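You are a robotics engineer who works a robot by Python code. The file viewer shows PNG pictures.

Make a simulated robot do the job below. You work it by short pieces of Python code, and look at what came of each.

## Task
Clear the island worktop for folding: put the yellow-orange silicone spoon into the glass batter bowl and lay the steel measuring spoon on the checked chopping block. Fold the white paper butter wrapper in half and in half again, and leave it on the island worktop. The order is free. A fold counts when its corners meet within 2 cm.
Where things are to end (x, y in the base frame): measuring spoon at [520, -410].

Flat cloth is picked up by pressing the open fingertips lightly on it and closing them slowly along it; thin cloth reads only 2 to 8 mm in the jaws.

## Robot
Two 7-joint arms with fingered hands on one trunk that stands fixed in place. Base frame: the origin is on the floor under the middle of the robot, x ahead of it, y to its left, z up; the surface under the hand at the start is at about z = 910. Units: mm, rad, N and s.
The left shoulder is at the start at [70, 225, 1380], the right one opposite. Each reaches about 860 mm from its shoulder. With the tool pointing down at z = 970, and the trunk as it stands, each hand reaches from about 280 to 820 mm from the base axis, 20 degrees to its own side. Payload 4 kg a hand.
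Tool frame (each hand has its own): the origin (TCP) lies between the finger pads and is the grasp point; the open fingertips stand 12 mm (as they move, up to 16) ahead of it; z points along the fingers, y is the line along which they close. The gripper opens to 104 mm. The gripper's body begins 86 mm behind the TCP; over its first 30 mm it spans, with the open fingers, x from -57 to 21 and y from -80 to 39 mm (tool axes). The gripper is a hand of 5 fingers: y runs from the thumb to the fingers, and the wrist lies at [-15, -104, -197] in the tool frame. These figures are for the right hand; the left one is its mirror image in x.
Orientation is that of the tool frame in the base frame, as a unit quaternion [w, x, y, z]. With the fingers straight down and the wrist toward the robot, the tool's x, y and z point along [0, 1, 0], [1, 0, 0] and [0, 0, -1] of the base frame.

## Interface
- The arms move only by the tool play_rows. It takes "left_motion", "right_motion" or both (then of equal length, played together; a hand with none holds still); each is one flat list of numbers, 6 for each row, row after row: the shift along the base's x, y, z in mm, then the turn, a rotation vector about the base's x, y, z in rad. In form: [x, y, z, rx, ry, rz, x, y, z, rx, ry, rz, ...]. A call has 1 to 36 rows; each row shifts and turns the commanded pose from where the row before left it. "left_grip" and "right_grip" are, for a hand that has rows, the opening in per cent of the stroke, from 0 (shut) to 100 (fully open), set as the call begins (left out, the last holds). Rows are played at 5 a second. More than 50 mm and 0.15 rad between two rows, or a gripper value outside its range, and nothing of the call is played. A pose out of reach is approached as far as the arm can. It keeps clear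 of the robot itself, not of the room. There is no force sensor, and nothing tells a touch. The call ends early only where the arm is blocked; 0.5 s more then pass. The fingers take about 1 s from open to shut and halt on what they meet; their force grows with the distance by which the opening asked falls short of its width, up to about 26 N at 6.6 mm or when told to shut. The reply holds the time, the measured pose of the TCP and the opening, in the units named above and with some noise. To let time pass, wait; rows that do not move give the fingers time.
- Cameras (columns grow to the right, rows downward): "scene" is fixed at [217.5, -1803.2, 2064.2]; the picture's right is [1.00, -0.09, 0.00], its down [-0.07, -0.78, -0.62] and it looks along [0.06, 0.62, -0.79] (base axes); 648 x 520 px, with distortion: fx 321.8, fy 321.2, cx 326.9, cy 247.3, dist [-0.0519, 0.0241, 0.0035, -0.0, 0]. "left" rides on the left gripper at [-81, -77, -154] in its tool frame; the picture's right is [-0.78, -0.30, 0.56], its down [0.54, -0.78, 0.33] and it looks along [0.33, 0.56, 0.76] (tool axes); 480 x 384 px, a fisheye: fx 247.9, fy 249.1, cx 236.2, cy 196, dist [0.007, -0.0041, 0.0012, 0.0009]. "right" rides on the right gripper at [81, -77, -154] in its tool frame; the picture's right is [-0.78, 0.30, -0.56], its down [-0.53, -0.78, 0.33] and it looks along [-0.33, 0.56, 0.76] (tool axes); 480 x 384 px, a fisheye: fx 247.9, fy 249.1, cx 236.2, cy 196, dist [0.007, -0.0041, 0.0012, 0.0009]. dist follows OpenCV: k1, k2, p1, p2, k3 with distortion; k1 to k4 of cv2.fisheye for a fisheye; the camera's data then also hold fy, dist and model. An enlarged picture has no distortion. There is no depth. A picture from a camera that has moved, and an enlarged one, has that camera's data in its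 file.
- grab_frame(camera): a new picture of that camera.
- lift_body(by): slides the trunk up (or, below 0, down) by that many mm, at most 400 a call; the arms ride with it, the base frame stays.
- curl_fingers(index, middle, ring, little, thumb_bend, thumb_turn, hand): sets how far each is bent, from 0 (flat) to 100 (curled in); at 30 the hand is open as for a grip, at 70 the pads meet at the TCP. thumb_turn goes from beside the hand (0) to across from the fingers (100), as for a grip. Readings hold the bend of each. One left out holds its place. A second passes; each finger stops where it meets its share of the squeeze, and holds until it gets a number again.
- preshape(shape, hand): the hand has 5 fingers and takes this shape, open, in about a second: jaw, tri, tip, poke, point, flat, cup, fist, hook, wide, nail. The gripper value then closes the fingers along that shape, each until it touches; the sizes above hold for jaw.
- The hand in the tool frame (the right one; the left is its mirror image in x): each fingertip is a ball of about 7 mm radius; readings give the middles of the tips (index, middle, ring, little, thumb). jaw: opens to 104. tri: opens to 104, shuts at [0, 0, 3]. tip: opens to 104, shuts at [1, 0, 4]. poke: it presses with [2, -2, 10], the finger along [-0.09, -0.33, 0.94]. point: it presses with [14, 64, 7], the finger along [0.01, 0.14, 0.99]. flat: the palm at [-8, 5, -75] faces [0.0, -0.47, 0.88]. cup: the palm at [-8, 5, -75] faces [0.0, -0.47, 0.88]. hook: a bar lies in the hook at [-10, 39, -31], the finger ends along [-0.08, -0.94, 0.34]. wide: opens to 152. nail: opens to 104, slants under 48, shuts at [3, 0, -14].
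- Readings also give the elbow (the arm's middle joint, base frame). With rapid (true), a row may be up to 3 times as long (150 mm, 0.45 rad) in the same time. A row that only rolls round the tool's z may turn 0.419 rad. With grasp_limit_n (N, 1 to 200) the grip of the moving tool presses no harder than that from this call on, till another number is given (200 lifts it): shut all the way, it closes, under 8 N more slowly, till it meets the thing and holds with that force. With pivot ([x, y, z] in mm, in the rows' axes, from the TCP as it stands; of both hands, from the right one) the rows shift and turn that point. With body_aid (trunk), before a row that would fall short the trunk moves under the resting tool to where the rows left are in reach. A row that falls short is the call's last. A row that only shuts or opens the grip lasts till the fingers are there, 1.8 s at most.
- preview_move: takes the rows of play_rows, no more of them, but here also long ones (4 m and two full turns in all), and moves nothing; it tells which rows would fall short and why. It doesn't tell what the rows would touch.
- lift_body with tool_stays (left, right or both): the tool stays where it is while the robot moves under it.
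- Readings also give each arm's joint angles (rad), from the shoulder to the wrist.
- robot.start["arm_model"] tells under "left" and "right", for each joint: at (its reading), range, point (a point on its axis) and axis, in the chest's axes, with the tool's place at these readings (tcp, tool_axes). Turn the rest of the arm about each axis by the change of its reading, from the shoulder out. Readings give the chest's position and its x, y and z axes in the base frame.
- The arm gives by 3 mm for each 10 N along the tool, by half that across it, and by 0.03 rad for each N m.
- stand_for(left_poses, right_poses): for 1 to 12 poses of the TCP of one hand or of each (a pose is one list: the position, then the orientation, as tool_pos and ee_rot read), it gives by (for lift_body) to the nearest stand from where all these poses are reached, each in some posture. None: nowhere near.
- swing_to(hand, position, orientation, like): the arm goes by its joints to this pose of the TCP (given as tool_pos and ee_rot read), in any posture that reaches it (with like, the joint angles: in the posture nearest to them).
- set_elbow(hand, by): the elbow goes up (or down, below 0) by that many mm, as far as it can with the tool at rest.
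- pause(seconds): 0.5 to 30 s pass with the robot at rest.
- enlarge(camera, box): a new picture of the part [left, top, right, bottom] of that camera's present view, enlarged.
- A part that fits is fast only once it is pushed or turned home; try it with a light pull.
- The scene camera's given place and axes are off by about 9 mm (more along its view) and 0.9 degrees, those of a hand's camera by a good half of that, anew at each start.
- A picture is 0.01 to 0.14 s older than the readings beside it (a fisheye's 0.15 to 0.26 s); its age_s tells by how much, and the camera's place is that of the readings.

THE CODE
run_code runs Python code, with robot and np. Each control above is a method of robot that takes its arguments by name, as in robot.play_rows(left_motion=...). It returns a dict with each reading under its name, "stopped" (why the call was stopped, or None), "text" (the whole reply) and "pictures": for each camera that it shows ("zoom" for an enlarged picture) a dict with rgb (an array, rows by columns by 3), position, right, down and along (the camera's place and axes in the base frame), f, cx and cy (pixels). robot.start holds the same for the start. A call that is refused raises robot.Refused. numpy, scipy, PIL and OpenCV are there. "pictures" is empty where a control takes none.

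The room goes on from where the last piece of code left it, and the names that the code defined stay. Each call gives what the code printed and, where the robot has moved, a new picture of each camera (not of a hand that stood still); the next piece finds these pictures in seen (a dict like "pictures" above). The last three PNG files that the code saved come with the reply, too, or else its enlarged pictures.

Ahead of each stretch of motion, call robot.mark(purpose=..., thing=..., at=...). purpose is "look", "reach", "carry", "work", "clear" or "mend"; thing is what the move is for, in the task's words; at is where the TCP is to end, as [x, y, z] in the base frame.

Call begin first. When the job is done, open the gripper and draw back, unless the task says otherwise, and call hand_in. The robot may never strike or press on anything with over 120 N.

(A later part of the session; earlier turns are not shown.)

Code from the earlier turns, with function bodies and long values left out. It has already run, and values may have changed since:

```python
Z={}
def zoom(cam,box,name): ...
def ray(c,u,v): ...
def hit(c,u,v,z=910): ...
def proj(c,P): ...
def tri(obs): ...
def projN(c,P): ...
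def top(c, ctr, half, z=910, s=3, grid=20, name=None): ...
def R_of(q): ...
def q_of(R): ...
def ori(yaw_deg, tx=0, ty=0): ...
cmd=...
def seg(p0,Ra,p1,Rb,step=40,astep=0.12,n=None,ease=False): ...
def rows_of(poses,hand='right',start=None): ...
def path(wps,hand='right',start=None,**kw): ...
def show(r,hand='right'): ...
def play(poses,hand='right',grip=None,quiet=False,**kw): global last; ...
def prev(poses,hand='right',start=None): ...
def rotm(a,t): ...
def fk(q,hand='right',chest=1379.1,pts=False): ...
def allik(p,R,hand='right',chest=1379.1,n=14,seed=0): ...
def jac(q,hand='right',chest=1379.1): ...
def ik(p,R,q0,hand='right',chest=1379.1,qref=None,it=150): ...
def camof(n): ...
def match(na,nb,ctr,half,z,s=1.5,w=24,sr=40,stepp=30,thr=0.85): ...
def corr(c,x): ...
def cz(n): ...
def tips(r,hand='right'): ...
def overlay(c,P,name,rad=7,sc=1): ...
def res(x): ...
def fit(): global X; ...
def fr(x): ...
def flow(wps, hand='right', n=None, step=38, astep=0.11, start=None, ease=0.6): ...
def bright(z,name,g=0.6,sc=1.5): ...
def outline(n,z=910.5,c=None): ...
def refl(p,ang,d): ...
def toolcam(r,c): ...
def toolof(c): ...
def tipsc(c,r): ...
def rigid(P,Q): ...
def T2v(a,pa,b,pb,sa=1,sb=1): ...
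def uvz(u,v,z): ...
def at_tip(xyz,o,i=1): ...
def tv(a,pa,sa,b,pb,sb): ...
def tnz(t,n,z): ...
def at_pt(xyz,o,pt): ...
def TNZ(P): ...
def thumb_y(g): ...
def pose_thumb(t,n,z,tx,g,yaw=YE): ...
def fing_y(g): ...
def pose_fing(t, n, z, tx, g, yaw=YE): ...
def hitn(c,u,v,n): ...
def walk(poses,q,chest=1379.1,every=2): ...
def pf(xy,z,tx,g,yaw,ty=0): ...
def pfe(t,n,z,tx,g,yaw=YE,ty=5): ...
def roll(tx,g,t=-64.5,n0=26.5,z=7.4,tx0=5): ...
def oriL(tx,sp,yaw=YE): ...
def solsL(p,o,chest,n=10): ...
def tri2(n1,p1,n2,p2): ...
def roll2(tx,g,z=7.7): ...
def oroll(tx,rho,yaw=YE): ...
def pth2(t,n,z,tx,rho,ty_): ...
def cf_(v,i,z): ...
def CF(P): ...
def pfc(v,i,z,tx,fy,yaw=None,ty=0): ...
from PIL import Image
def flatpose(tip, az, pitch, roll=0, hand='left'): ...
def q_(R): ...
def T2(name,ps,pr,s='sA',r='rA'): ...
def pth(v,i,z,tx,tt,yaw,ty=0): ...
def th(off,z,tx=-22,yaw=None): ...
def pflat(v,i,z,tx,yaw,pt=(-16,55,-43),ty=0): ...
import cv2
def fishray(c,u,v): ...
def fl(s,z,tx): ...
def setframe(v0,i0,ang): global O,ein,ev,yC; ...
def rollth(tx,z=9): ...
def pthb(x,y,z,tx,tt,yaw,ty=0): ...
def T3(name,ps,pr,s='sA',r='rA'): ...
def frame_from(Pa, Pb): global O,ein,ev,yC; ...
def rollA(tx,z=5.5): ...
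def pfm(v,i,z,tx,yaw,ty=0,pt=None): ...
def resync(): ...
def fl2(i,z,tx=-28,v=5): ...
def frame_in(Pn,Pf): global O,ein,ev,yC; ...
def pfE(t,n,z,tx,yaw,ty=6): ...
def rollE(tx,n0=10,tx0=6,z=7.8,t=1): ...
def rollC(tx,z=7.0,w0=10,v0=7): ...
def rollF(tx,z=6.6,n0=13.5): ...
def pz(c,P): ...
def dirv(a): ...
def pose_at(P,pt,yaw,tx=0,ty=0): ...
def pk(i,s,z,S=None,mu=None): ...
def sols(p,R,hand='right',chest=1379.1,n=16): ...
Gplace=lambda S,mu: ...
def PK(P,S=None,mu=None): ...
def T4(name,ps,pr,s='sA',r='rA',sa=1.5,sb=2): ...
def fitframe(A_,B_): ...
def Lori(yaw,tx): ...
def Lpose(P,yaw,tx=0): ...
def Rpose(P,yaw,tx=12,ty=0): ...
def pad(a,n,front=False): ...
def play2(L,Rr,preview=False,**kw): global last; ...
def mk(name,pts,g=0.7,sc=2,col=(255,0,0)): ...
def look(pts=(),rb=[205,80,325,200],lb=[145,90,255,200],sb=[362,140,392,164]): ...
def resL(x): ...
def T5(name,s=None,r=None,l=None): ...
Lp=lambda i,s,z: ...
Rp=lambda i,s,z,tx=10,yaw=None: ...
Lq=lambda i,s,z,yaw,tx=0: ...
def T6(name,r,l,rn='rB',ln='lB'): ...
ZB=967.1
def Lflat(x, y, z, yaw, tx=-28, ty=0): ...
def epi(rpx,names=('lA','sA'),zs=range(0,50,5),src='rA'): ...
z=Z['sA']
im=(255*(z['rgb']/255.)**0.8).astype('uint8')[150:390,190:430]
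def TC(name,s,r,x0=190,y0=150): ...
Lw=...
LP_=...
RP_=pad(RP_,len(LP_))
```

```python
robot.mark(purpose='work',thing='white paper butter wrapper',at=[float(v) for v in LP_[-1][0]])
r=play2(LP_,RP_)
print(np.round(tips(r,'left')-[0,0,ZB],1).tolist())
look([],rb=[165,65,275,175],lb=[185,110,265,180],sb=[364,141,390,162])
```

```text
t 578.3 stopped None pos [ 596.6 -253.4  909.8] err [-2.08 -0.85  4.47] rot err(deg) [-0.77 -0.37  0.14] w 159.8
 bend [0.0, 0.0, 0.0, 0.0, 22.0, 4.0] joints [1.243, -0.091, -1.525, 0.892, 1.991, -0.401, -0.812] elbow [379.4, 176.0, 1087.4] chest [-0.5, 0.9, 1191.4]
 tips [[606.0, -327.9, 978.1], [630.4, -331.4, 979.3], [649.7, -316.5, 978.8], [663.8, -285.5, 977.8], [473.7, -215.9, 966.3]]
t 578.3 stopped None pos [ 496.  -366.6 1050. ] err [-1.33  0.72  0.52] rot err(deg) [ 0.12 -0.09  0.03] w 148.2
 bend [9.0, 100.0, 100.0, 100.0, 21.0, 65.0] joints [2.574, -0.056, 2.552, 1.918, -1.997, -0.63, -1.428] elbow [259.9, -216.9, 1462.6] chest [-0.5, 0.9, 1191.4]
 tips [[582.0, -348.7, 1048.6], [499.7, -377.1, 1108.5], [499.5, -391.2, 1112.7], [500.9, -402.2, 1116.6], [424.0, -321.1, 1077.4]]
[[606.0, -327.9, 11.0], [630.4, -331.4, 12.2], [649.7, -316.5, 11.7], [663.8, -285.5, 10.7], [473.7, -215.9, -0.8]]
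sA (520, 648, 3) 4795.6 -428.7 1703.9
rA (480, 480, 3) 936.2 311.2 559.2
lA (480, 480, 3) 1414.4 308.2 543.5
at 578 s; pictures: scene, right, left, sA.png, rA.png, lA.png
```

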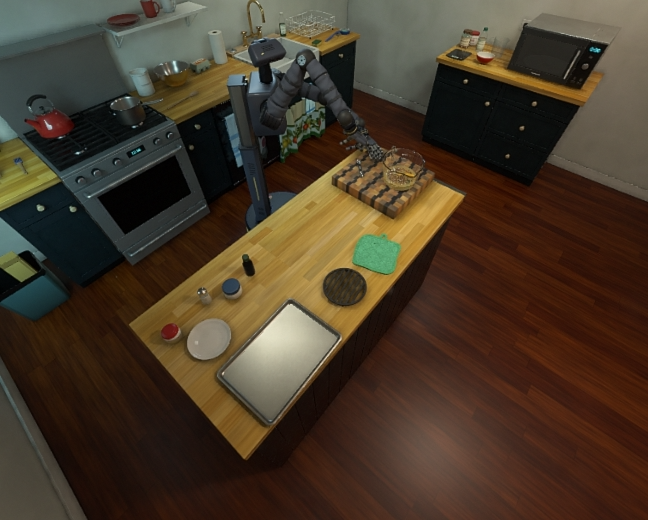

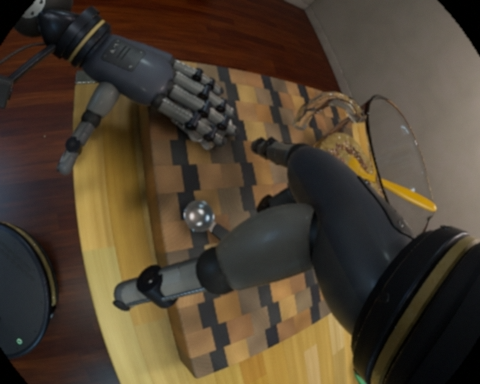

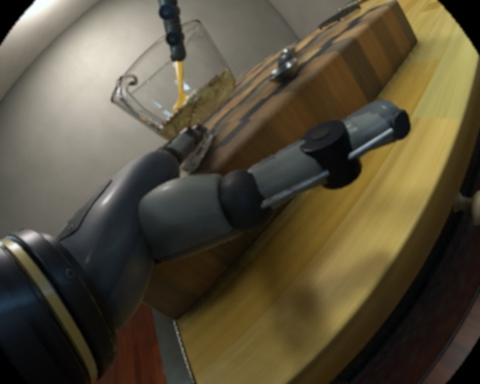

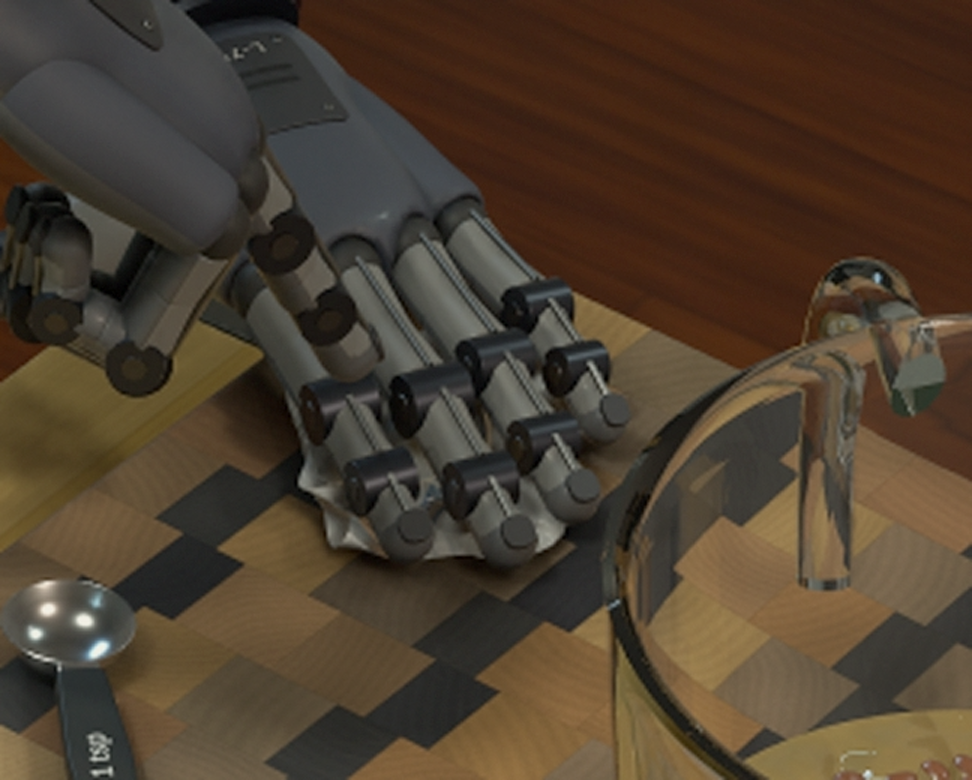

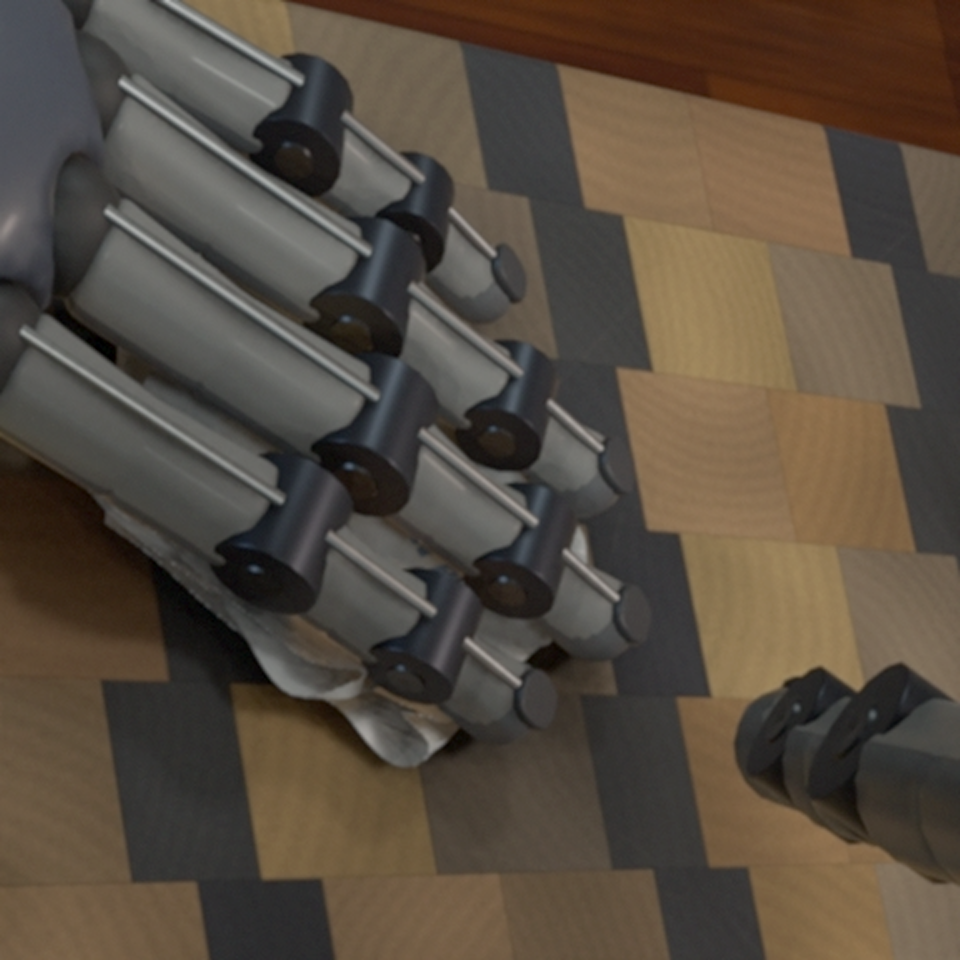

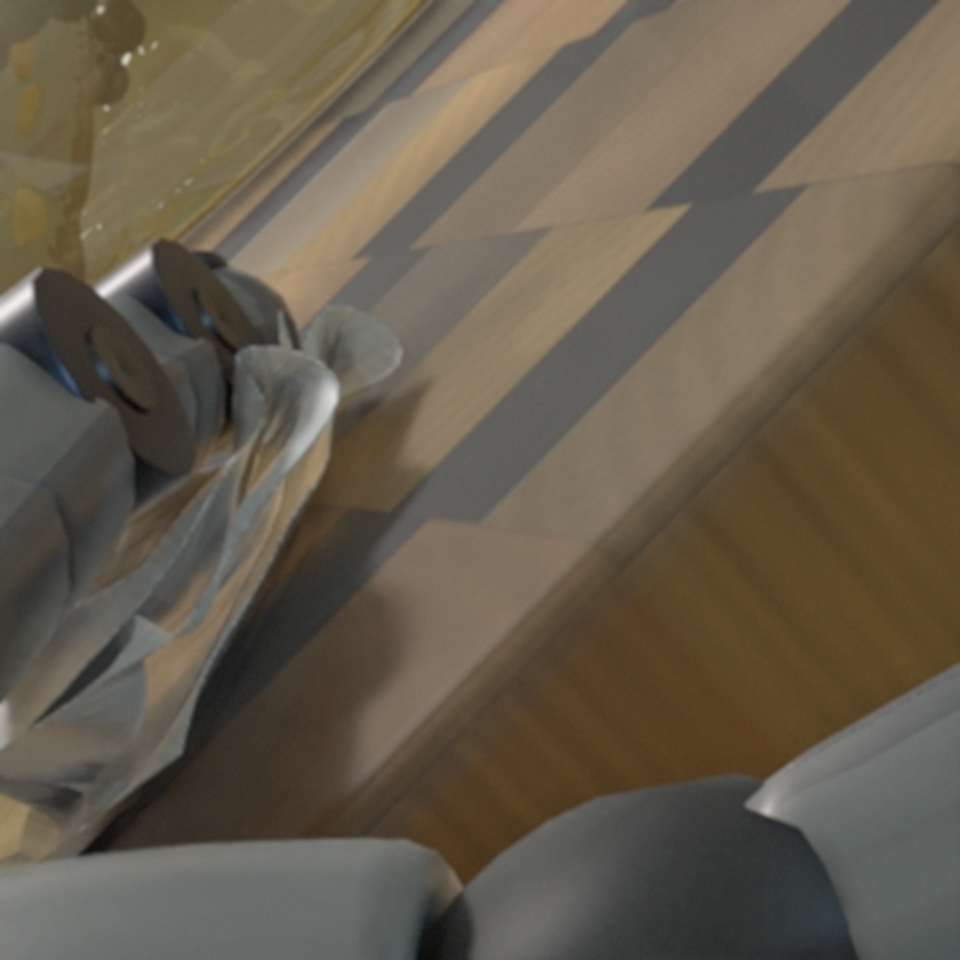

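```python
r=robot.pause(seconds=30); last=r
print(np.round(tips(r,'left')-[0,0,ZB],1).tolist(), r['left_tool_pos'], cmd['left'][0])
look([],rb=[165,65,275,175],lb=[170,130,250,200],sb=None)
```

```text
[[608.5, -327.8, 8.7], [632.8, -331.3, 9.8], [652.1, -316.4, 9.2], [666.2, -285.4, 8.2], [475.9, -216.0, -3.1]] [598.8, -253.5, 907.3] [ 598.68 -252.55  905.33]
rA (480, 480, 3) 936.2 311.2 559.2
lA (480, 480, 3) 1423.1 398.3 425.7
at 608 s; pictures: scene, rA.png, lA.png
```

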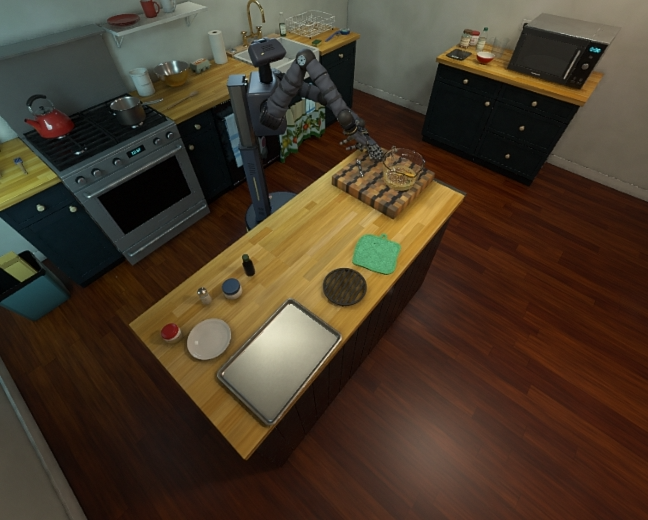

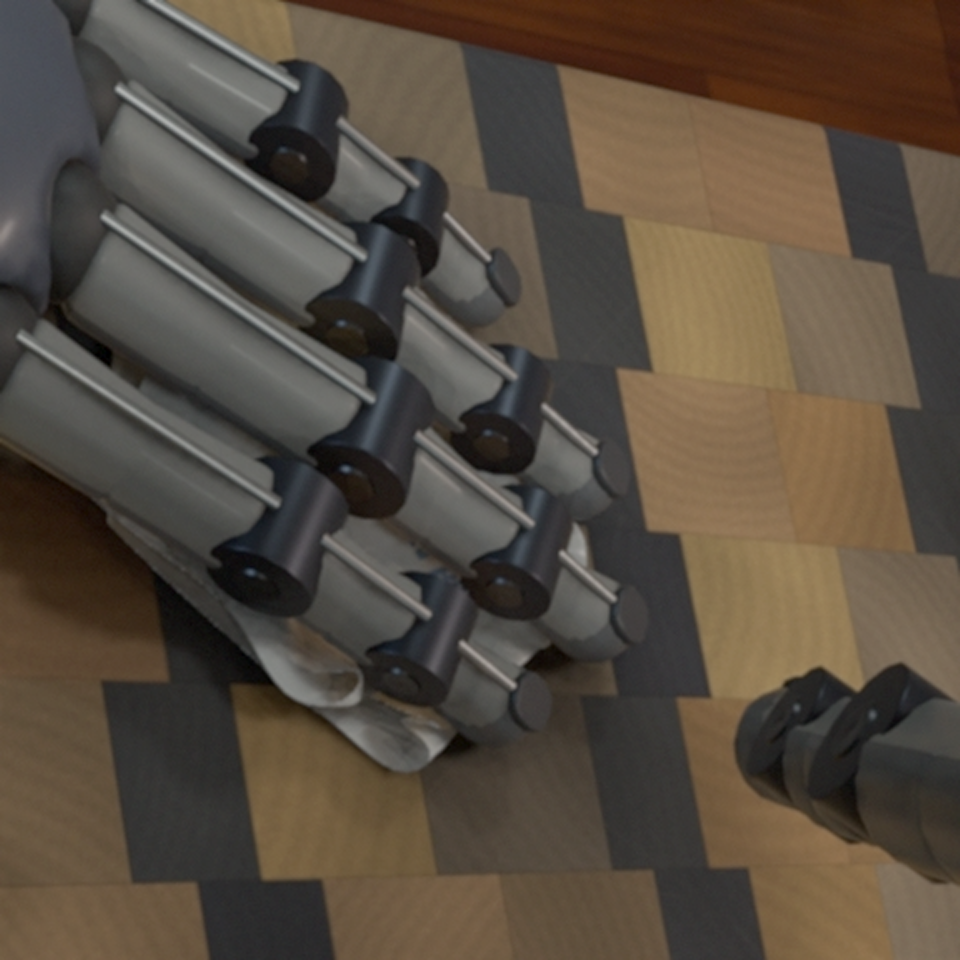

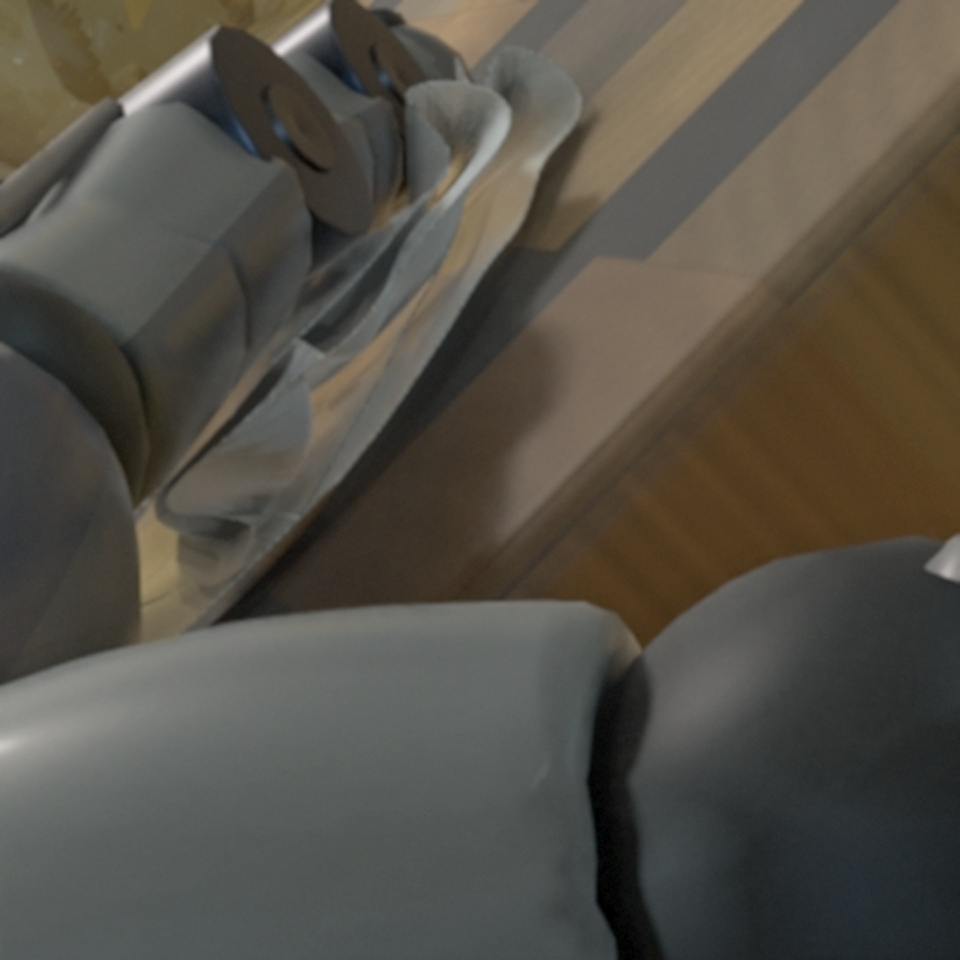

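```python
def fish(pose,P,hand='left'):
    p,R=pose; s=-1 if hand=='left' else 1
    c=p+R.apply([81*s,-77,-154])
    if hand=='left': rt,dn,al=[-0.78,-0.30,0.56],[0.54,-0.78,0.33],[0.33,0.56,0.76]
    else: rt,dn,al=[-0.78,0.30,-0.56],[-0.53,-0.78,0.33],[-0.33,0.56,0.76]
    d=np.array(P)-c; v=np.array([d@R.apply(rt),d@R.apply(dn),d@R.apply(al)]); th=np.arctan2(np.hypot(v[0],v[1]),v[2]); k=th/np.hypot(v[0],v[1])
    return np.round([236.2+247.9*k*v[0],196+249.1*k*v[1]])
pts=[(594,-272,ZB+30),(592,-272,ZB+3),(633,-238,ZB+20),(594,-328,ZB+8),(660,-255,ZB+3)]
for nm,ps in [('prev',Lflat(640,-326,48,-73,-26)),('a',Lflat(630,-290,45,-73,-27)),('b',Lflat(620,-260,45,-73,-27)),('c',Lflat(625,-290,50,-70,-22)),('d',Lflat(615,-260,50,-66,-27)),('e',Lflat(610,-240,45,-60,-27))]:
    print(nm,[fish(ps,P).tolist() for P in pts])
```

```text
prev [[239.0, 160.0], [266.0, 186.0], [194.0, 226.0], [268.0, 140.0], [194.0, 231.0]]
a [[237.0, 137.0], [259.0, 160.0], [198.0, 193.0], [263.0, 126.0], [198.0, 203.0]]
b [[236.0, 126.0], [255.0, 147.0], [202.0, 174.0], [259.0, 118.0], [201.0, 186.0]]
c [[231.0, 141.0], [253.0, 163.0], [194.0, 196.0], [257.0, 124.0], [194.0, 201.0]]
d [[235.0, 134.0], [255.0, 154.0], [201.0, 180.0], [264.0, 121.0], [202.0, 188.0]]
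e [[237.0, 121.0], [255.0, 140.0], [203.0, 163.0], [267.0, 109.0], [206.0, 170.0]]
at 608 s; pictures: none, as the robot has not moved
```

```python
g=Lflat(618,-255,48,-72,-27)
robot.mark(purpose='clear',thing='white paper butter wrapper',at=[float(v) for v in g[0]])
w=[Lflat(607,-328,7,-74,-27.5),Lflat(607,-328,13,-74,-27.5),Lflat(607,-328,22,-74,-27.5),Lflat(608,-327,35,-74,-27),Lflat(610,-318,47,-73.5,-27),Lflat(613,-295,51,-73,-27),Lflat(616,-270,50,-72.5,-27),g]
r=play(w,'left')
look([],rb=[170,75,260,170],lb=[195,100,280,180],sb=[368,146,384,158])
```

```text
t 610.3 stopped None pos [ 606.5 -180.9  952.1] err [-0.55 -1.02  1.77] rot err(deg) [-0.  -0.2 -0.1] w 159.3
 bend [0.0, 0.0, 0.0, 0.0, 22.0, 4.0] joints [1.372, 0.141, -1.616, 1.168, 1.977, -0.372, -0.628] elbow [390.6, 254.1, 1128.4] chest [0.0, -0.1, 1192.0]
 tips [[617.7, -255.2, 1017.7], [641.6, -259.9, 1017.1], [660.6, -243.3, 1018.4], [673.0, -212.2, 1020.2], [482.7, -147.9, 1009.5]]
sA (520, 648, 3) 4795.6 -413.3 1695.6
rA (480, 480, 3) 1100.4 346.0 595.5
lA (480, 480, 3) 1317.4 232.3 552.1
at 610 s; pictures: scene, left, sA.png, rA.png, lA.png
```

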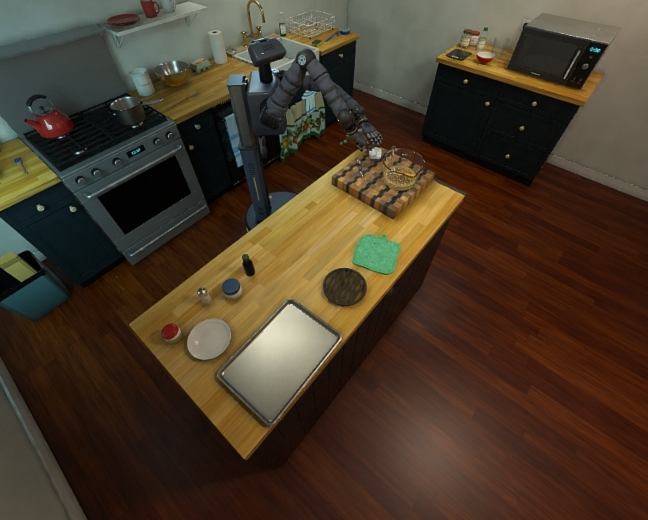

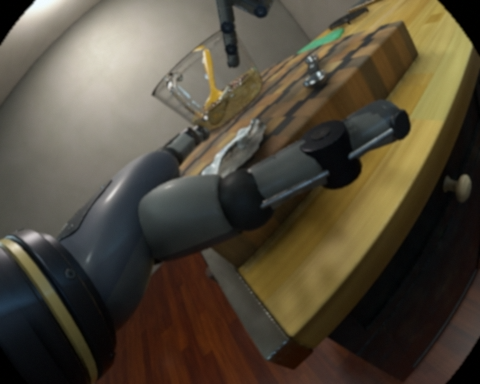

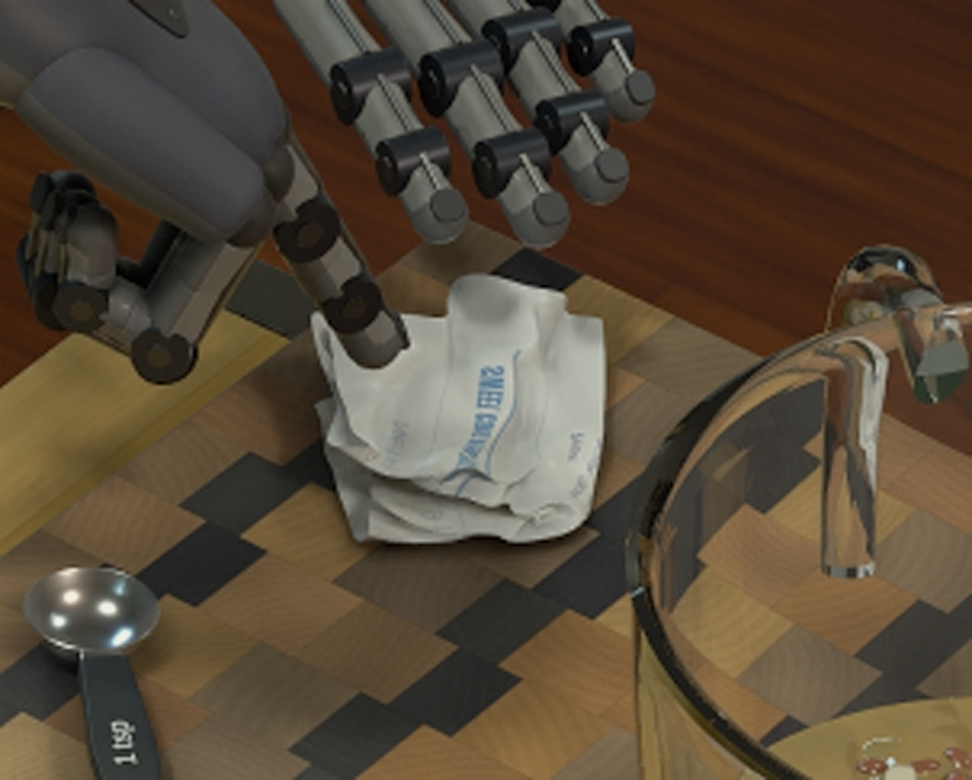

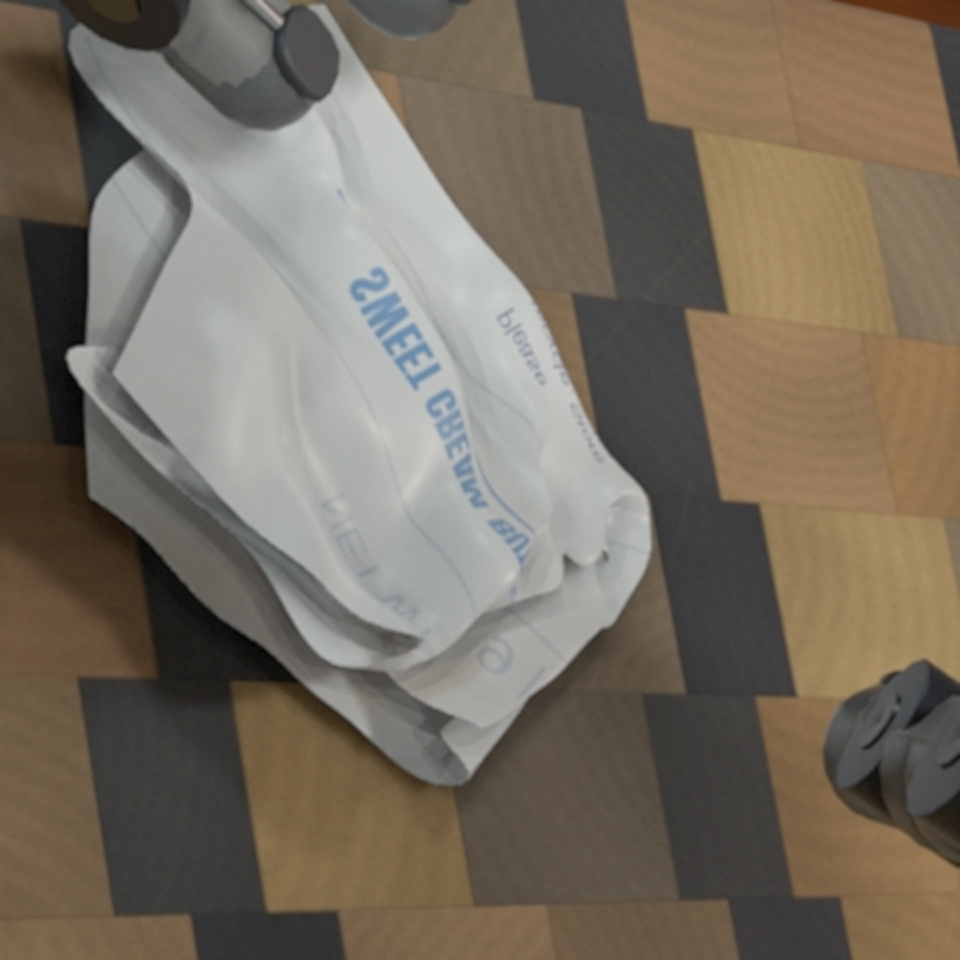

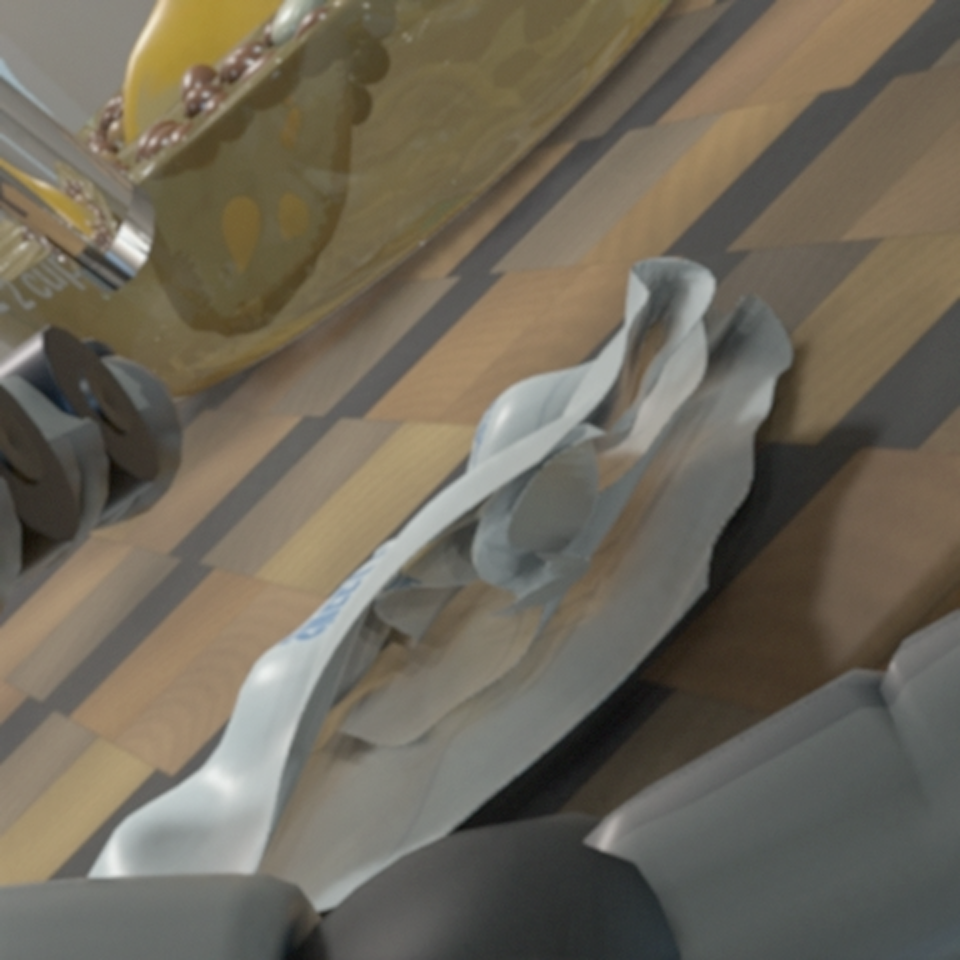

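```python
I_=T5('I',r=(89,497),l=(707,585)); A_=T5('A',r=(68,352),l=(592,428))
epi([(112,373),(190,205)],names=('lA',))
zoom('left',[222,122,268,168],'lB'); bright(Z['lB'],'lB',0.8,2)
```

```text
I [ 591.8 -268.9  969.7] pk [ 78.9 -45.3   2.6] [0.3 0.3]
A [ 588.5 -260.2  991.8] pk [ 83.4 -53.5  24.7] [2. 2.]
lB (480, 480, 3) 1790.6 173.6 616.3
at 610 s; pictures: lA_e.png, lB.png
```

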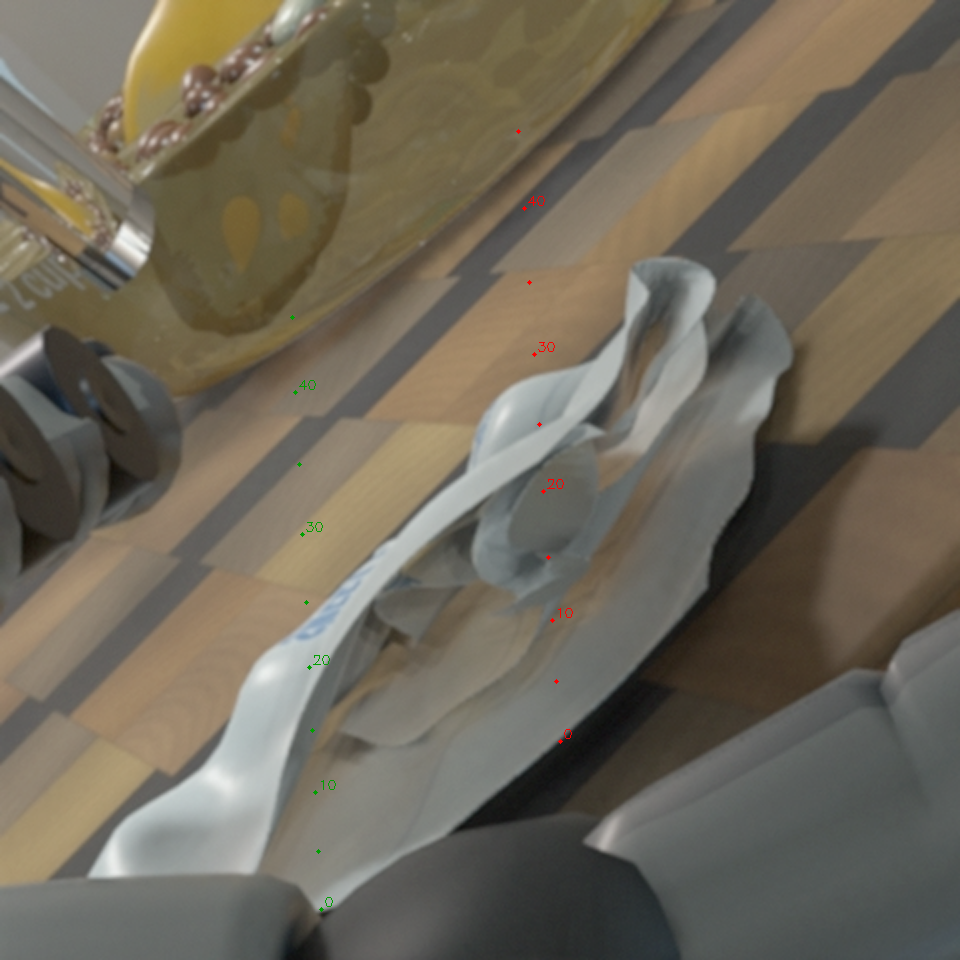

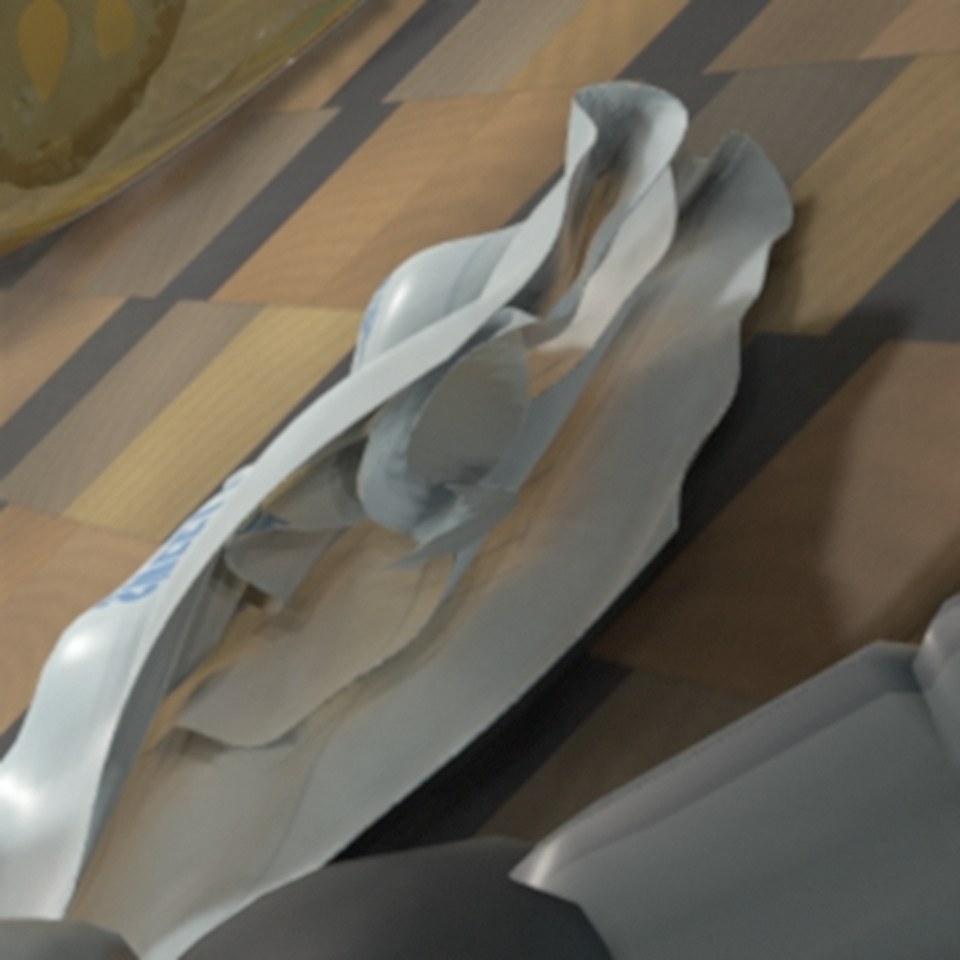

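```python
zoom('right',[175,62,265,165],'rA'); mk('rA',[])
z=Z['sA']; im=(255*(z['rgb']/255.)**0.8).astype('uint8')[150:390,190:430]; Image.fromarray(cv2.resize(im,None,fx=4,fy=4,interpolation=cv2.INTER_CUBIC)).save('sC.png')
am=robot.start['arm_model']['right']; print([ (j['range']) for j in am['joints']] if 'joints' in am else am)
```

```text
rA (480, 480, 3) 991.6 314.4 604.2
{'at': [0.42324, 1.31266, 0.60615, 2.41327, -1.46102, 2.00695, -2.38098], 'range': [[-1.15192, 2.96706], [-0.40143, 2.56563], [-2.56563, 2.56563], [0.03491, 2.51327], [-2.86234, 2.86234], [-2.00713, 2.00713], [-3.00197, 3.00197]], 'point': [[69.8, -154.8, 0.1], [69.8, -224.8, 0.1], [80.2, -320.5, -22.9], [114.8, -546.8, -59.8], [150.8, -499.8, 22.3], [207.7, -368.1, 176.7], [240.8, -368.1, 132.8]], 'axis': [[0.0, -1.0, 0.0002], [-0.9117, -0.0001, -0.4108], [0.1048, -0.9669, -0.2325], [-0.8459, -0.2096, 0.4904], [0.2699, 0.6249, 0.7326], [-0.5499, 0.7246, -0.4154], [0.6025, -0.0004, -0.7982]], 'slides': [False, False, False, False, False, False, False], 'tcp': [312.3, -353.2, -20.4], 'tool_axes': [[0.0004, 1.0, -0.0002], [1.0, -0.0004, 0.0008], [0.0008, -0.0002, -1.0]]}
at 610 s; pictures: rA.png, sC.png
```

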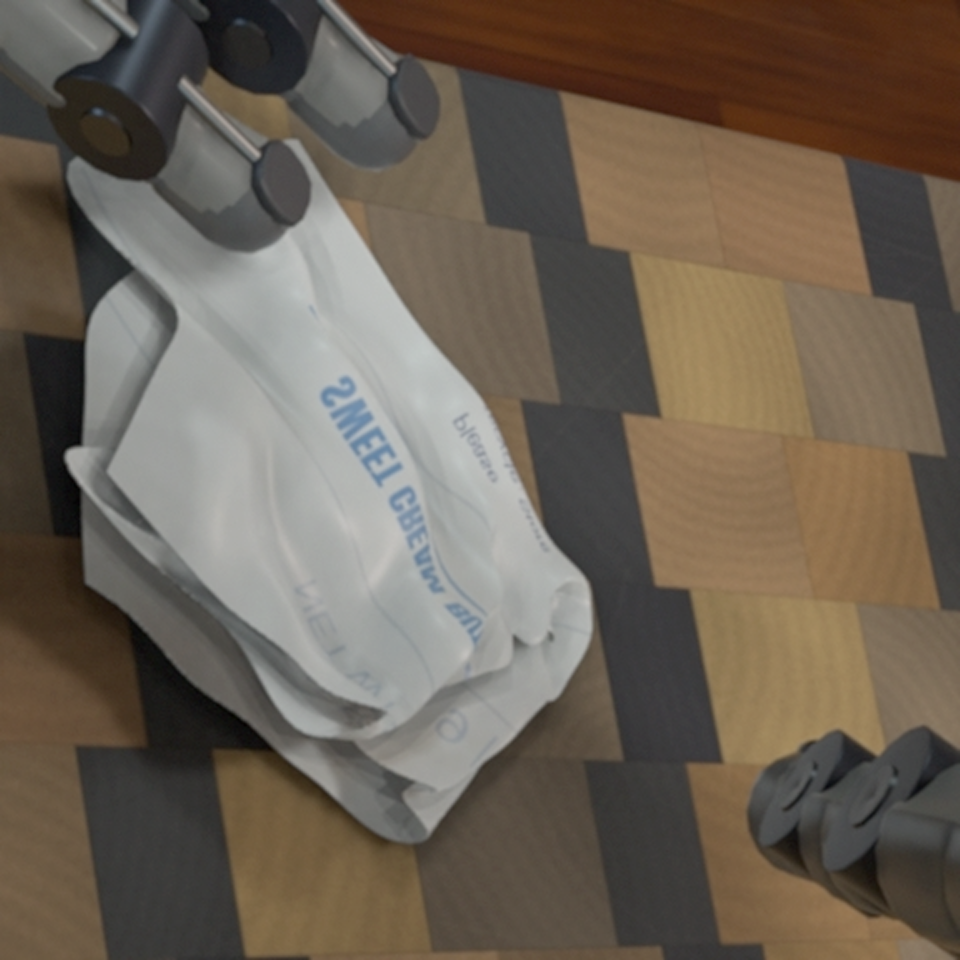

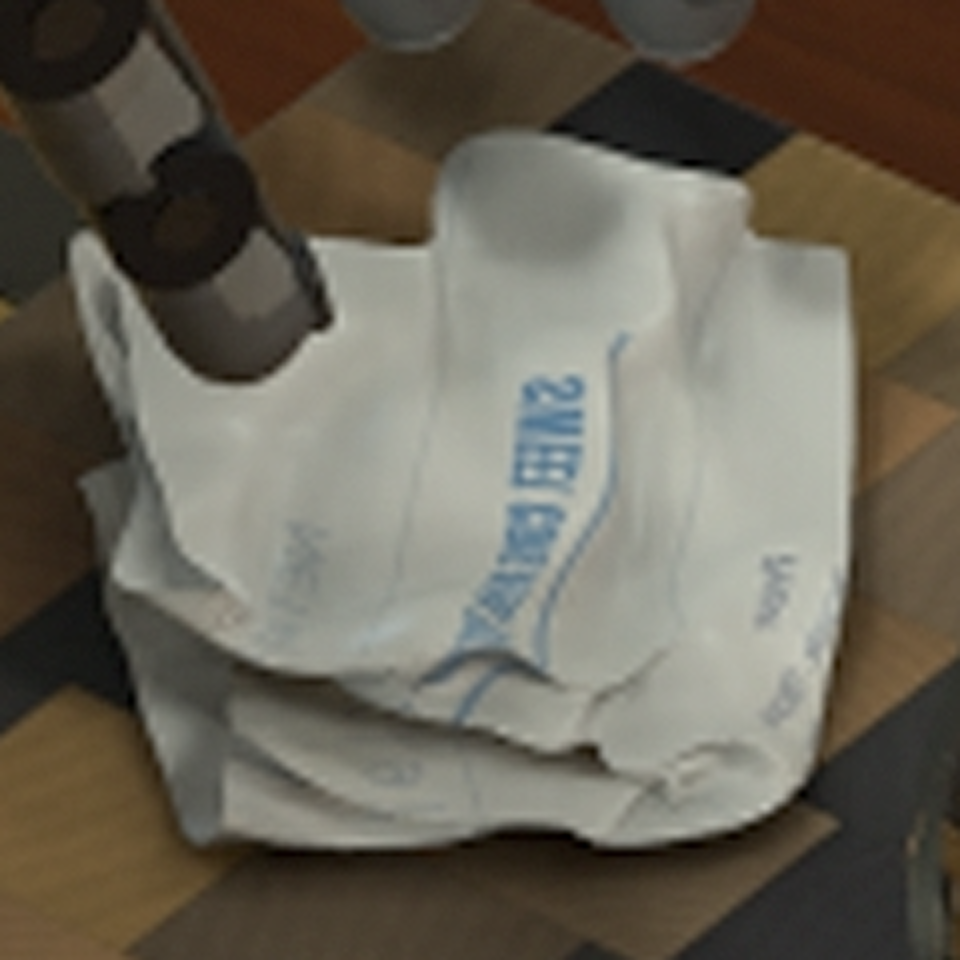

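```python
SW=TC('spine wing end',(843,248),(298,140))
TC('L2',(745,185),(240,118))
TC('L',(455,150),(68,172))
TC('root corner',(800,790),(590,600))
TC('root bot',(610,850),(555,700))
TC('c2',(200,843),(420,842))
TC('A',(78,238),(66,452))
TC('I',(80,483),(85,583))
TC('p',(778,560),(462,422))
TC('S',(552,390),(338,393))
for px in [(592,600),(585,650),(555,700),(500,745),(480,390),(540,530)]:
    print(px,np.round(PK(hit(cz('rA'),px[0]/2,px[1]/2,ZB+5)),1))
qn=np.array(last['right_joint angles'])
for yaw in (80,-100):
  for tx in (0,15):
    p=pk(12,-32,12); R=ori(yaw,tx,0)
    q,e=ik(p,R,qn,'right',1192.0); print(yaw,tx,'near',np.round(q,2),round(e,1))
    for s in sols(p,R,'right',1192.0): print('    ',np.round(s,2),np.round(fk(s,'right',1192.0,True)[2][3]))
```

```text
spine wing end [ 666.1 -250.9  979.6] pk [  7.9 -73.5  12.5] [0.6 0.6]
L2 [ 657.7 -244.4  983. ] pk [ 17.  -78.8  15.9] [1. 1.]
L [ 631.7 -233.8  981. ] pk [ 44.3 -85.7  13.9] [0.7 0.7]
root corner [ 647.8 -325.   972.1] pk [15.7  2.4  5. ] [0.3 0.3]
root bot [ 629.4 -330.   970.6] pk [33.1  9.9  3.5] [0.1 0.1]
c2 [ 592.3 -326.1  971.8] pk [70.5 11.2  4.7] [1. 1.]
A [ 590.  -259.7  991.7] pk [ 81.9 -54.2  24.6] [0.8 0.8]
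I [ 590.3 -269.2  970.9] pk [ 80.4 -44.8   3.8] [0.4 0.4]
p [ 652.  -293.6  975.6] pk [ 15.8 -29.3   8.5] [0.6 0.6]
S [ 632.2 -278.5  985. ] pk [ 37.5 -41.5  17.9] [0.6 0.6]
(592, 600) [15.7  2.7  5. ]
(585, 650) [23.3  7.5  5. ]
(555, 700) [34.1  9.8  5. ]
(500, 745) [47.4  8.9  5. ]
(480, 390) [  5.1 -32.    5. ]
(540, 530) [ 14.4 -10.4   5. ]
80 0 near [ 1.87  0.09  2.57  0.77 -1.97 -1.46 -2.04] 0.0
     [1.87 0.09 2.57 0.77 1.18 1.46 1.1 ] [ 388. -266. 1272.]
80 15 near [ 1.91 -0.01  2.57  0.81 -2.18 -1.34 -1.93] 0.0
     [ 1.26 -0.03  0.62  0.81 -0.23 -1.99 -1.68] [ 389. -227. 1105.]
     [ 1.65 -0.19  1.74  0.81  1.76  1.67  1.14] [ 397. -182. 1213.]
     [ 1.88 -0.06  2.43  0.81  1.11  1.39  1.18] [ 389. -219. 1277.]
-100 0 near [ 1.72 -0.4   1.98  0.94 -2.54 -1.29  1.51] 51.4
     [ 1.8   0.3  -2.21  0.92 -1.53  1.69 -0.88] [ 384. -306. 1255.]
     [ 1.16 -0.31  0.54  0.92 -1.33 -1.83  1.32] [ 368. -134. 1082.]
     [ 1.87 -0.38  2.41  0.92  0.18  1.23 -1.45] [ 372. -116. 1270.]
-100 15 near [ 1.79 -0.4   2.04  1.   -2.33 -1.26  1.34] 7.1
     [ 1.21 -0.3   0.7   1.   -1.21 -1.84  1.22] [ 374. -140. 1095.]
at 610 s; pictures: none, as the robot has not moved
```

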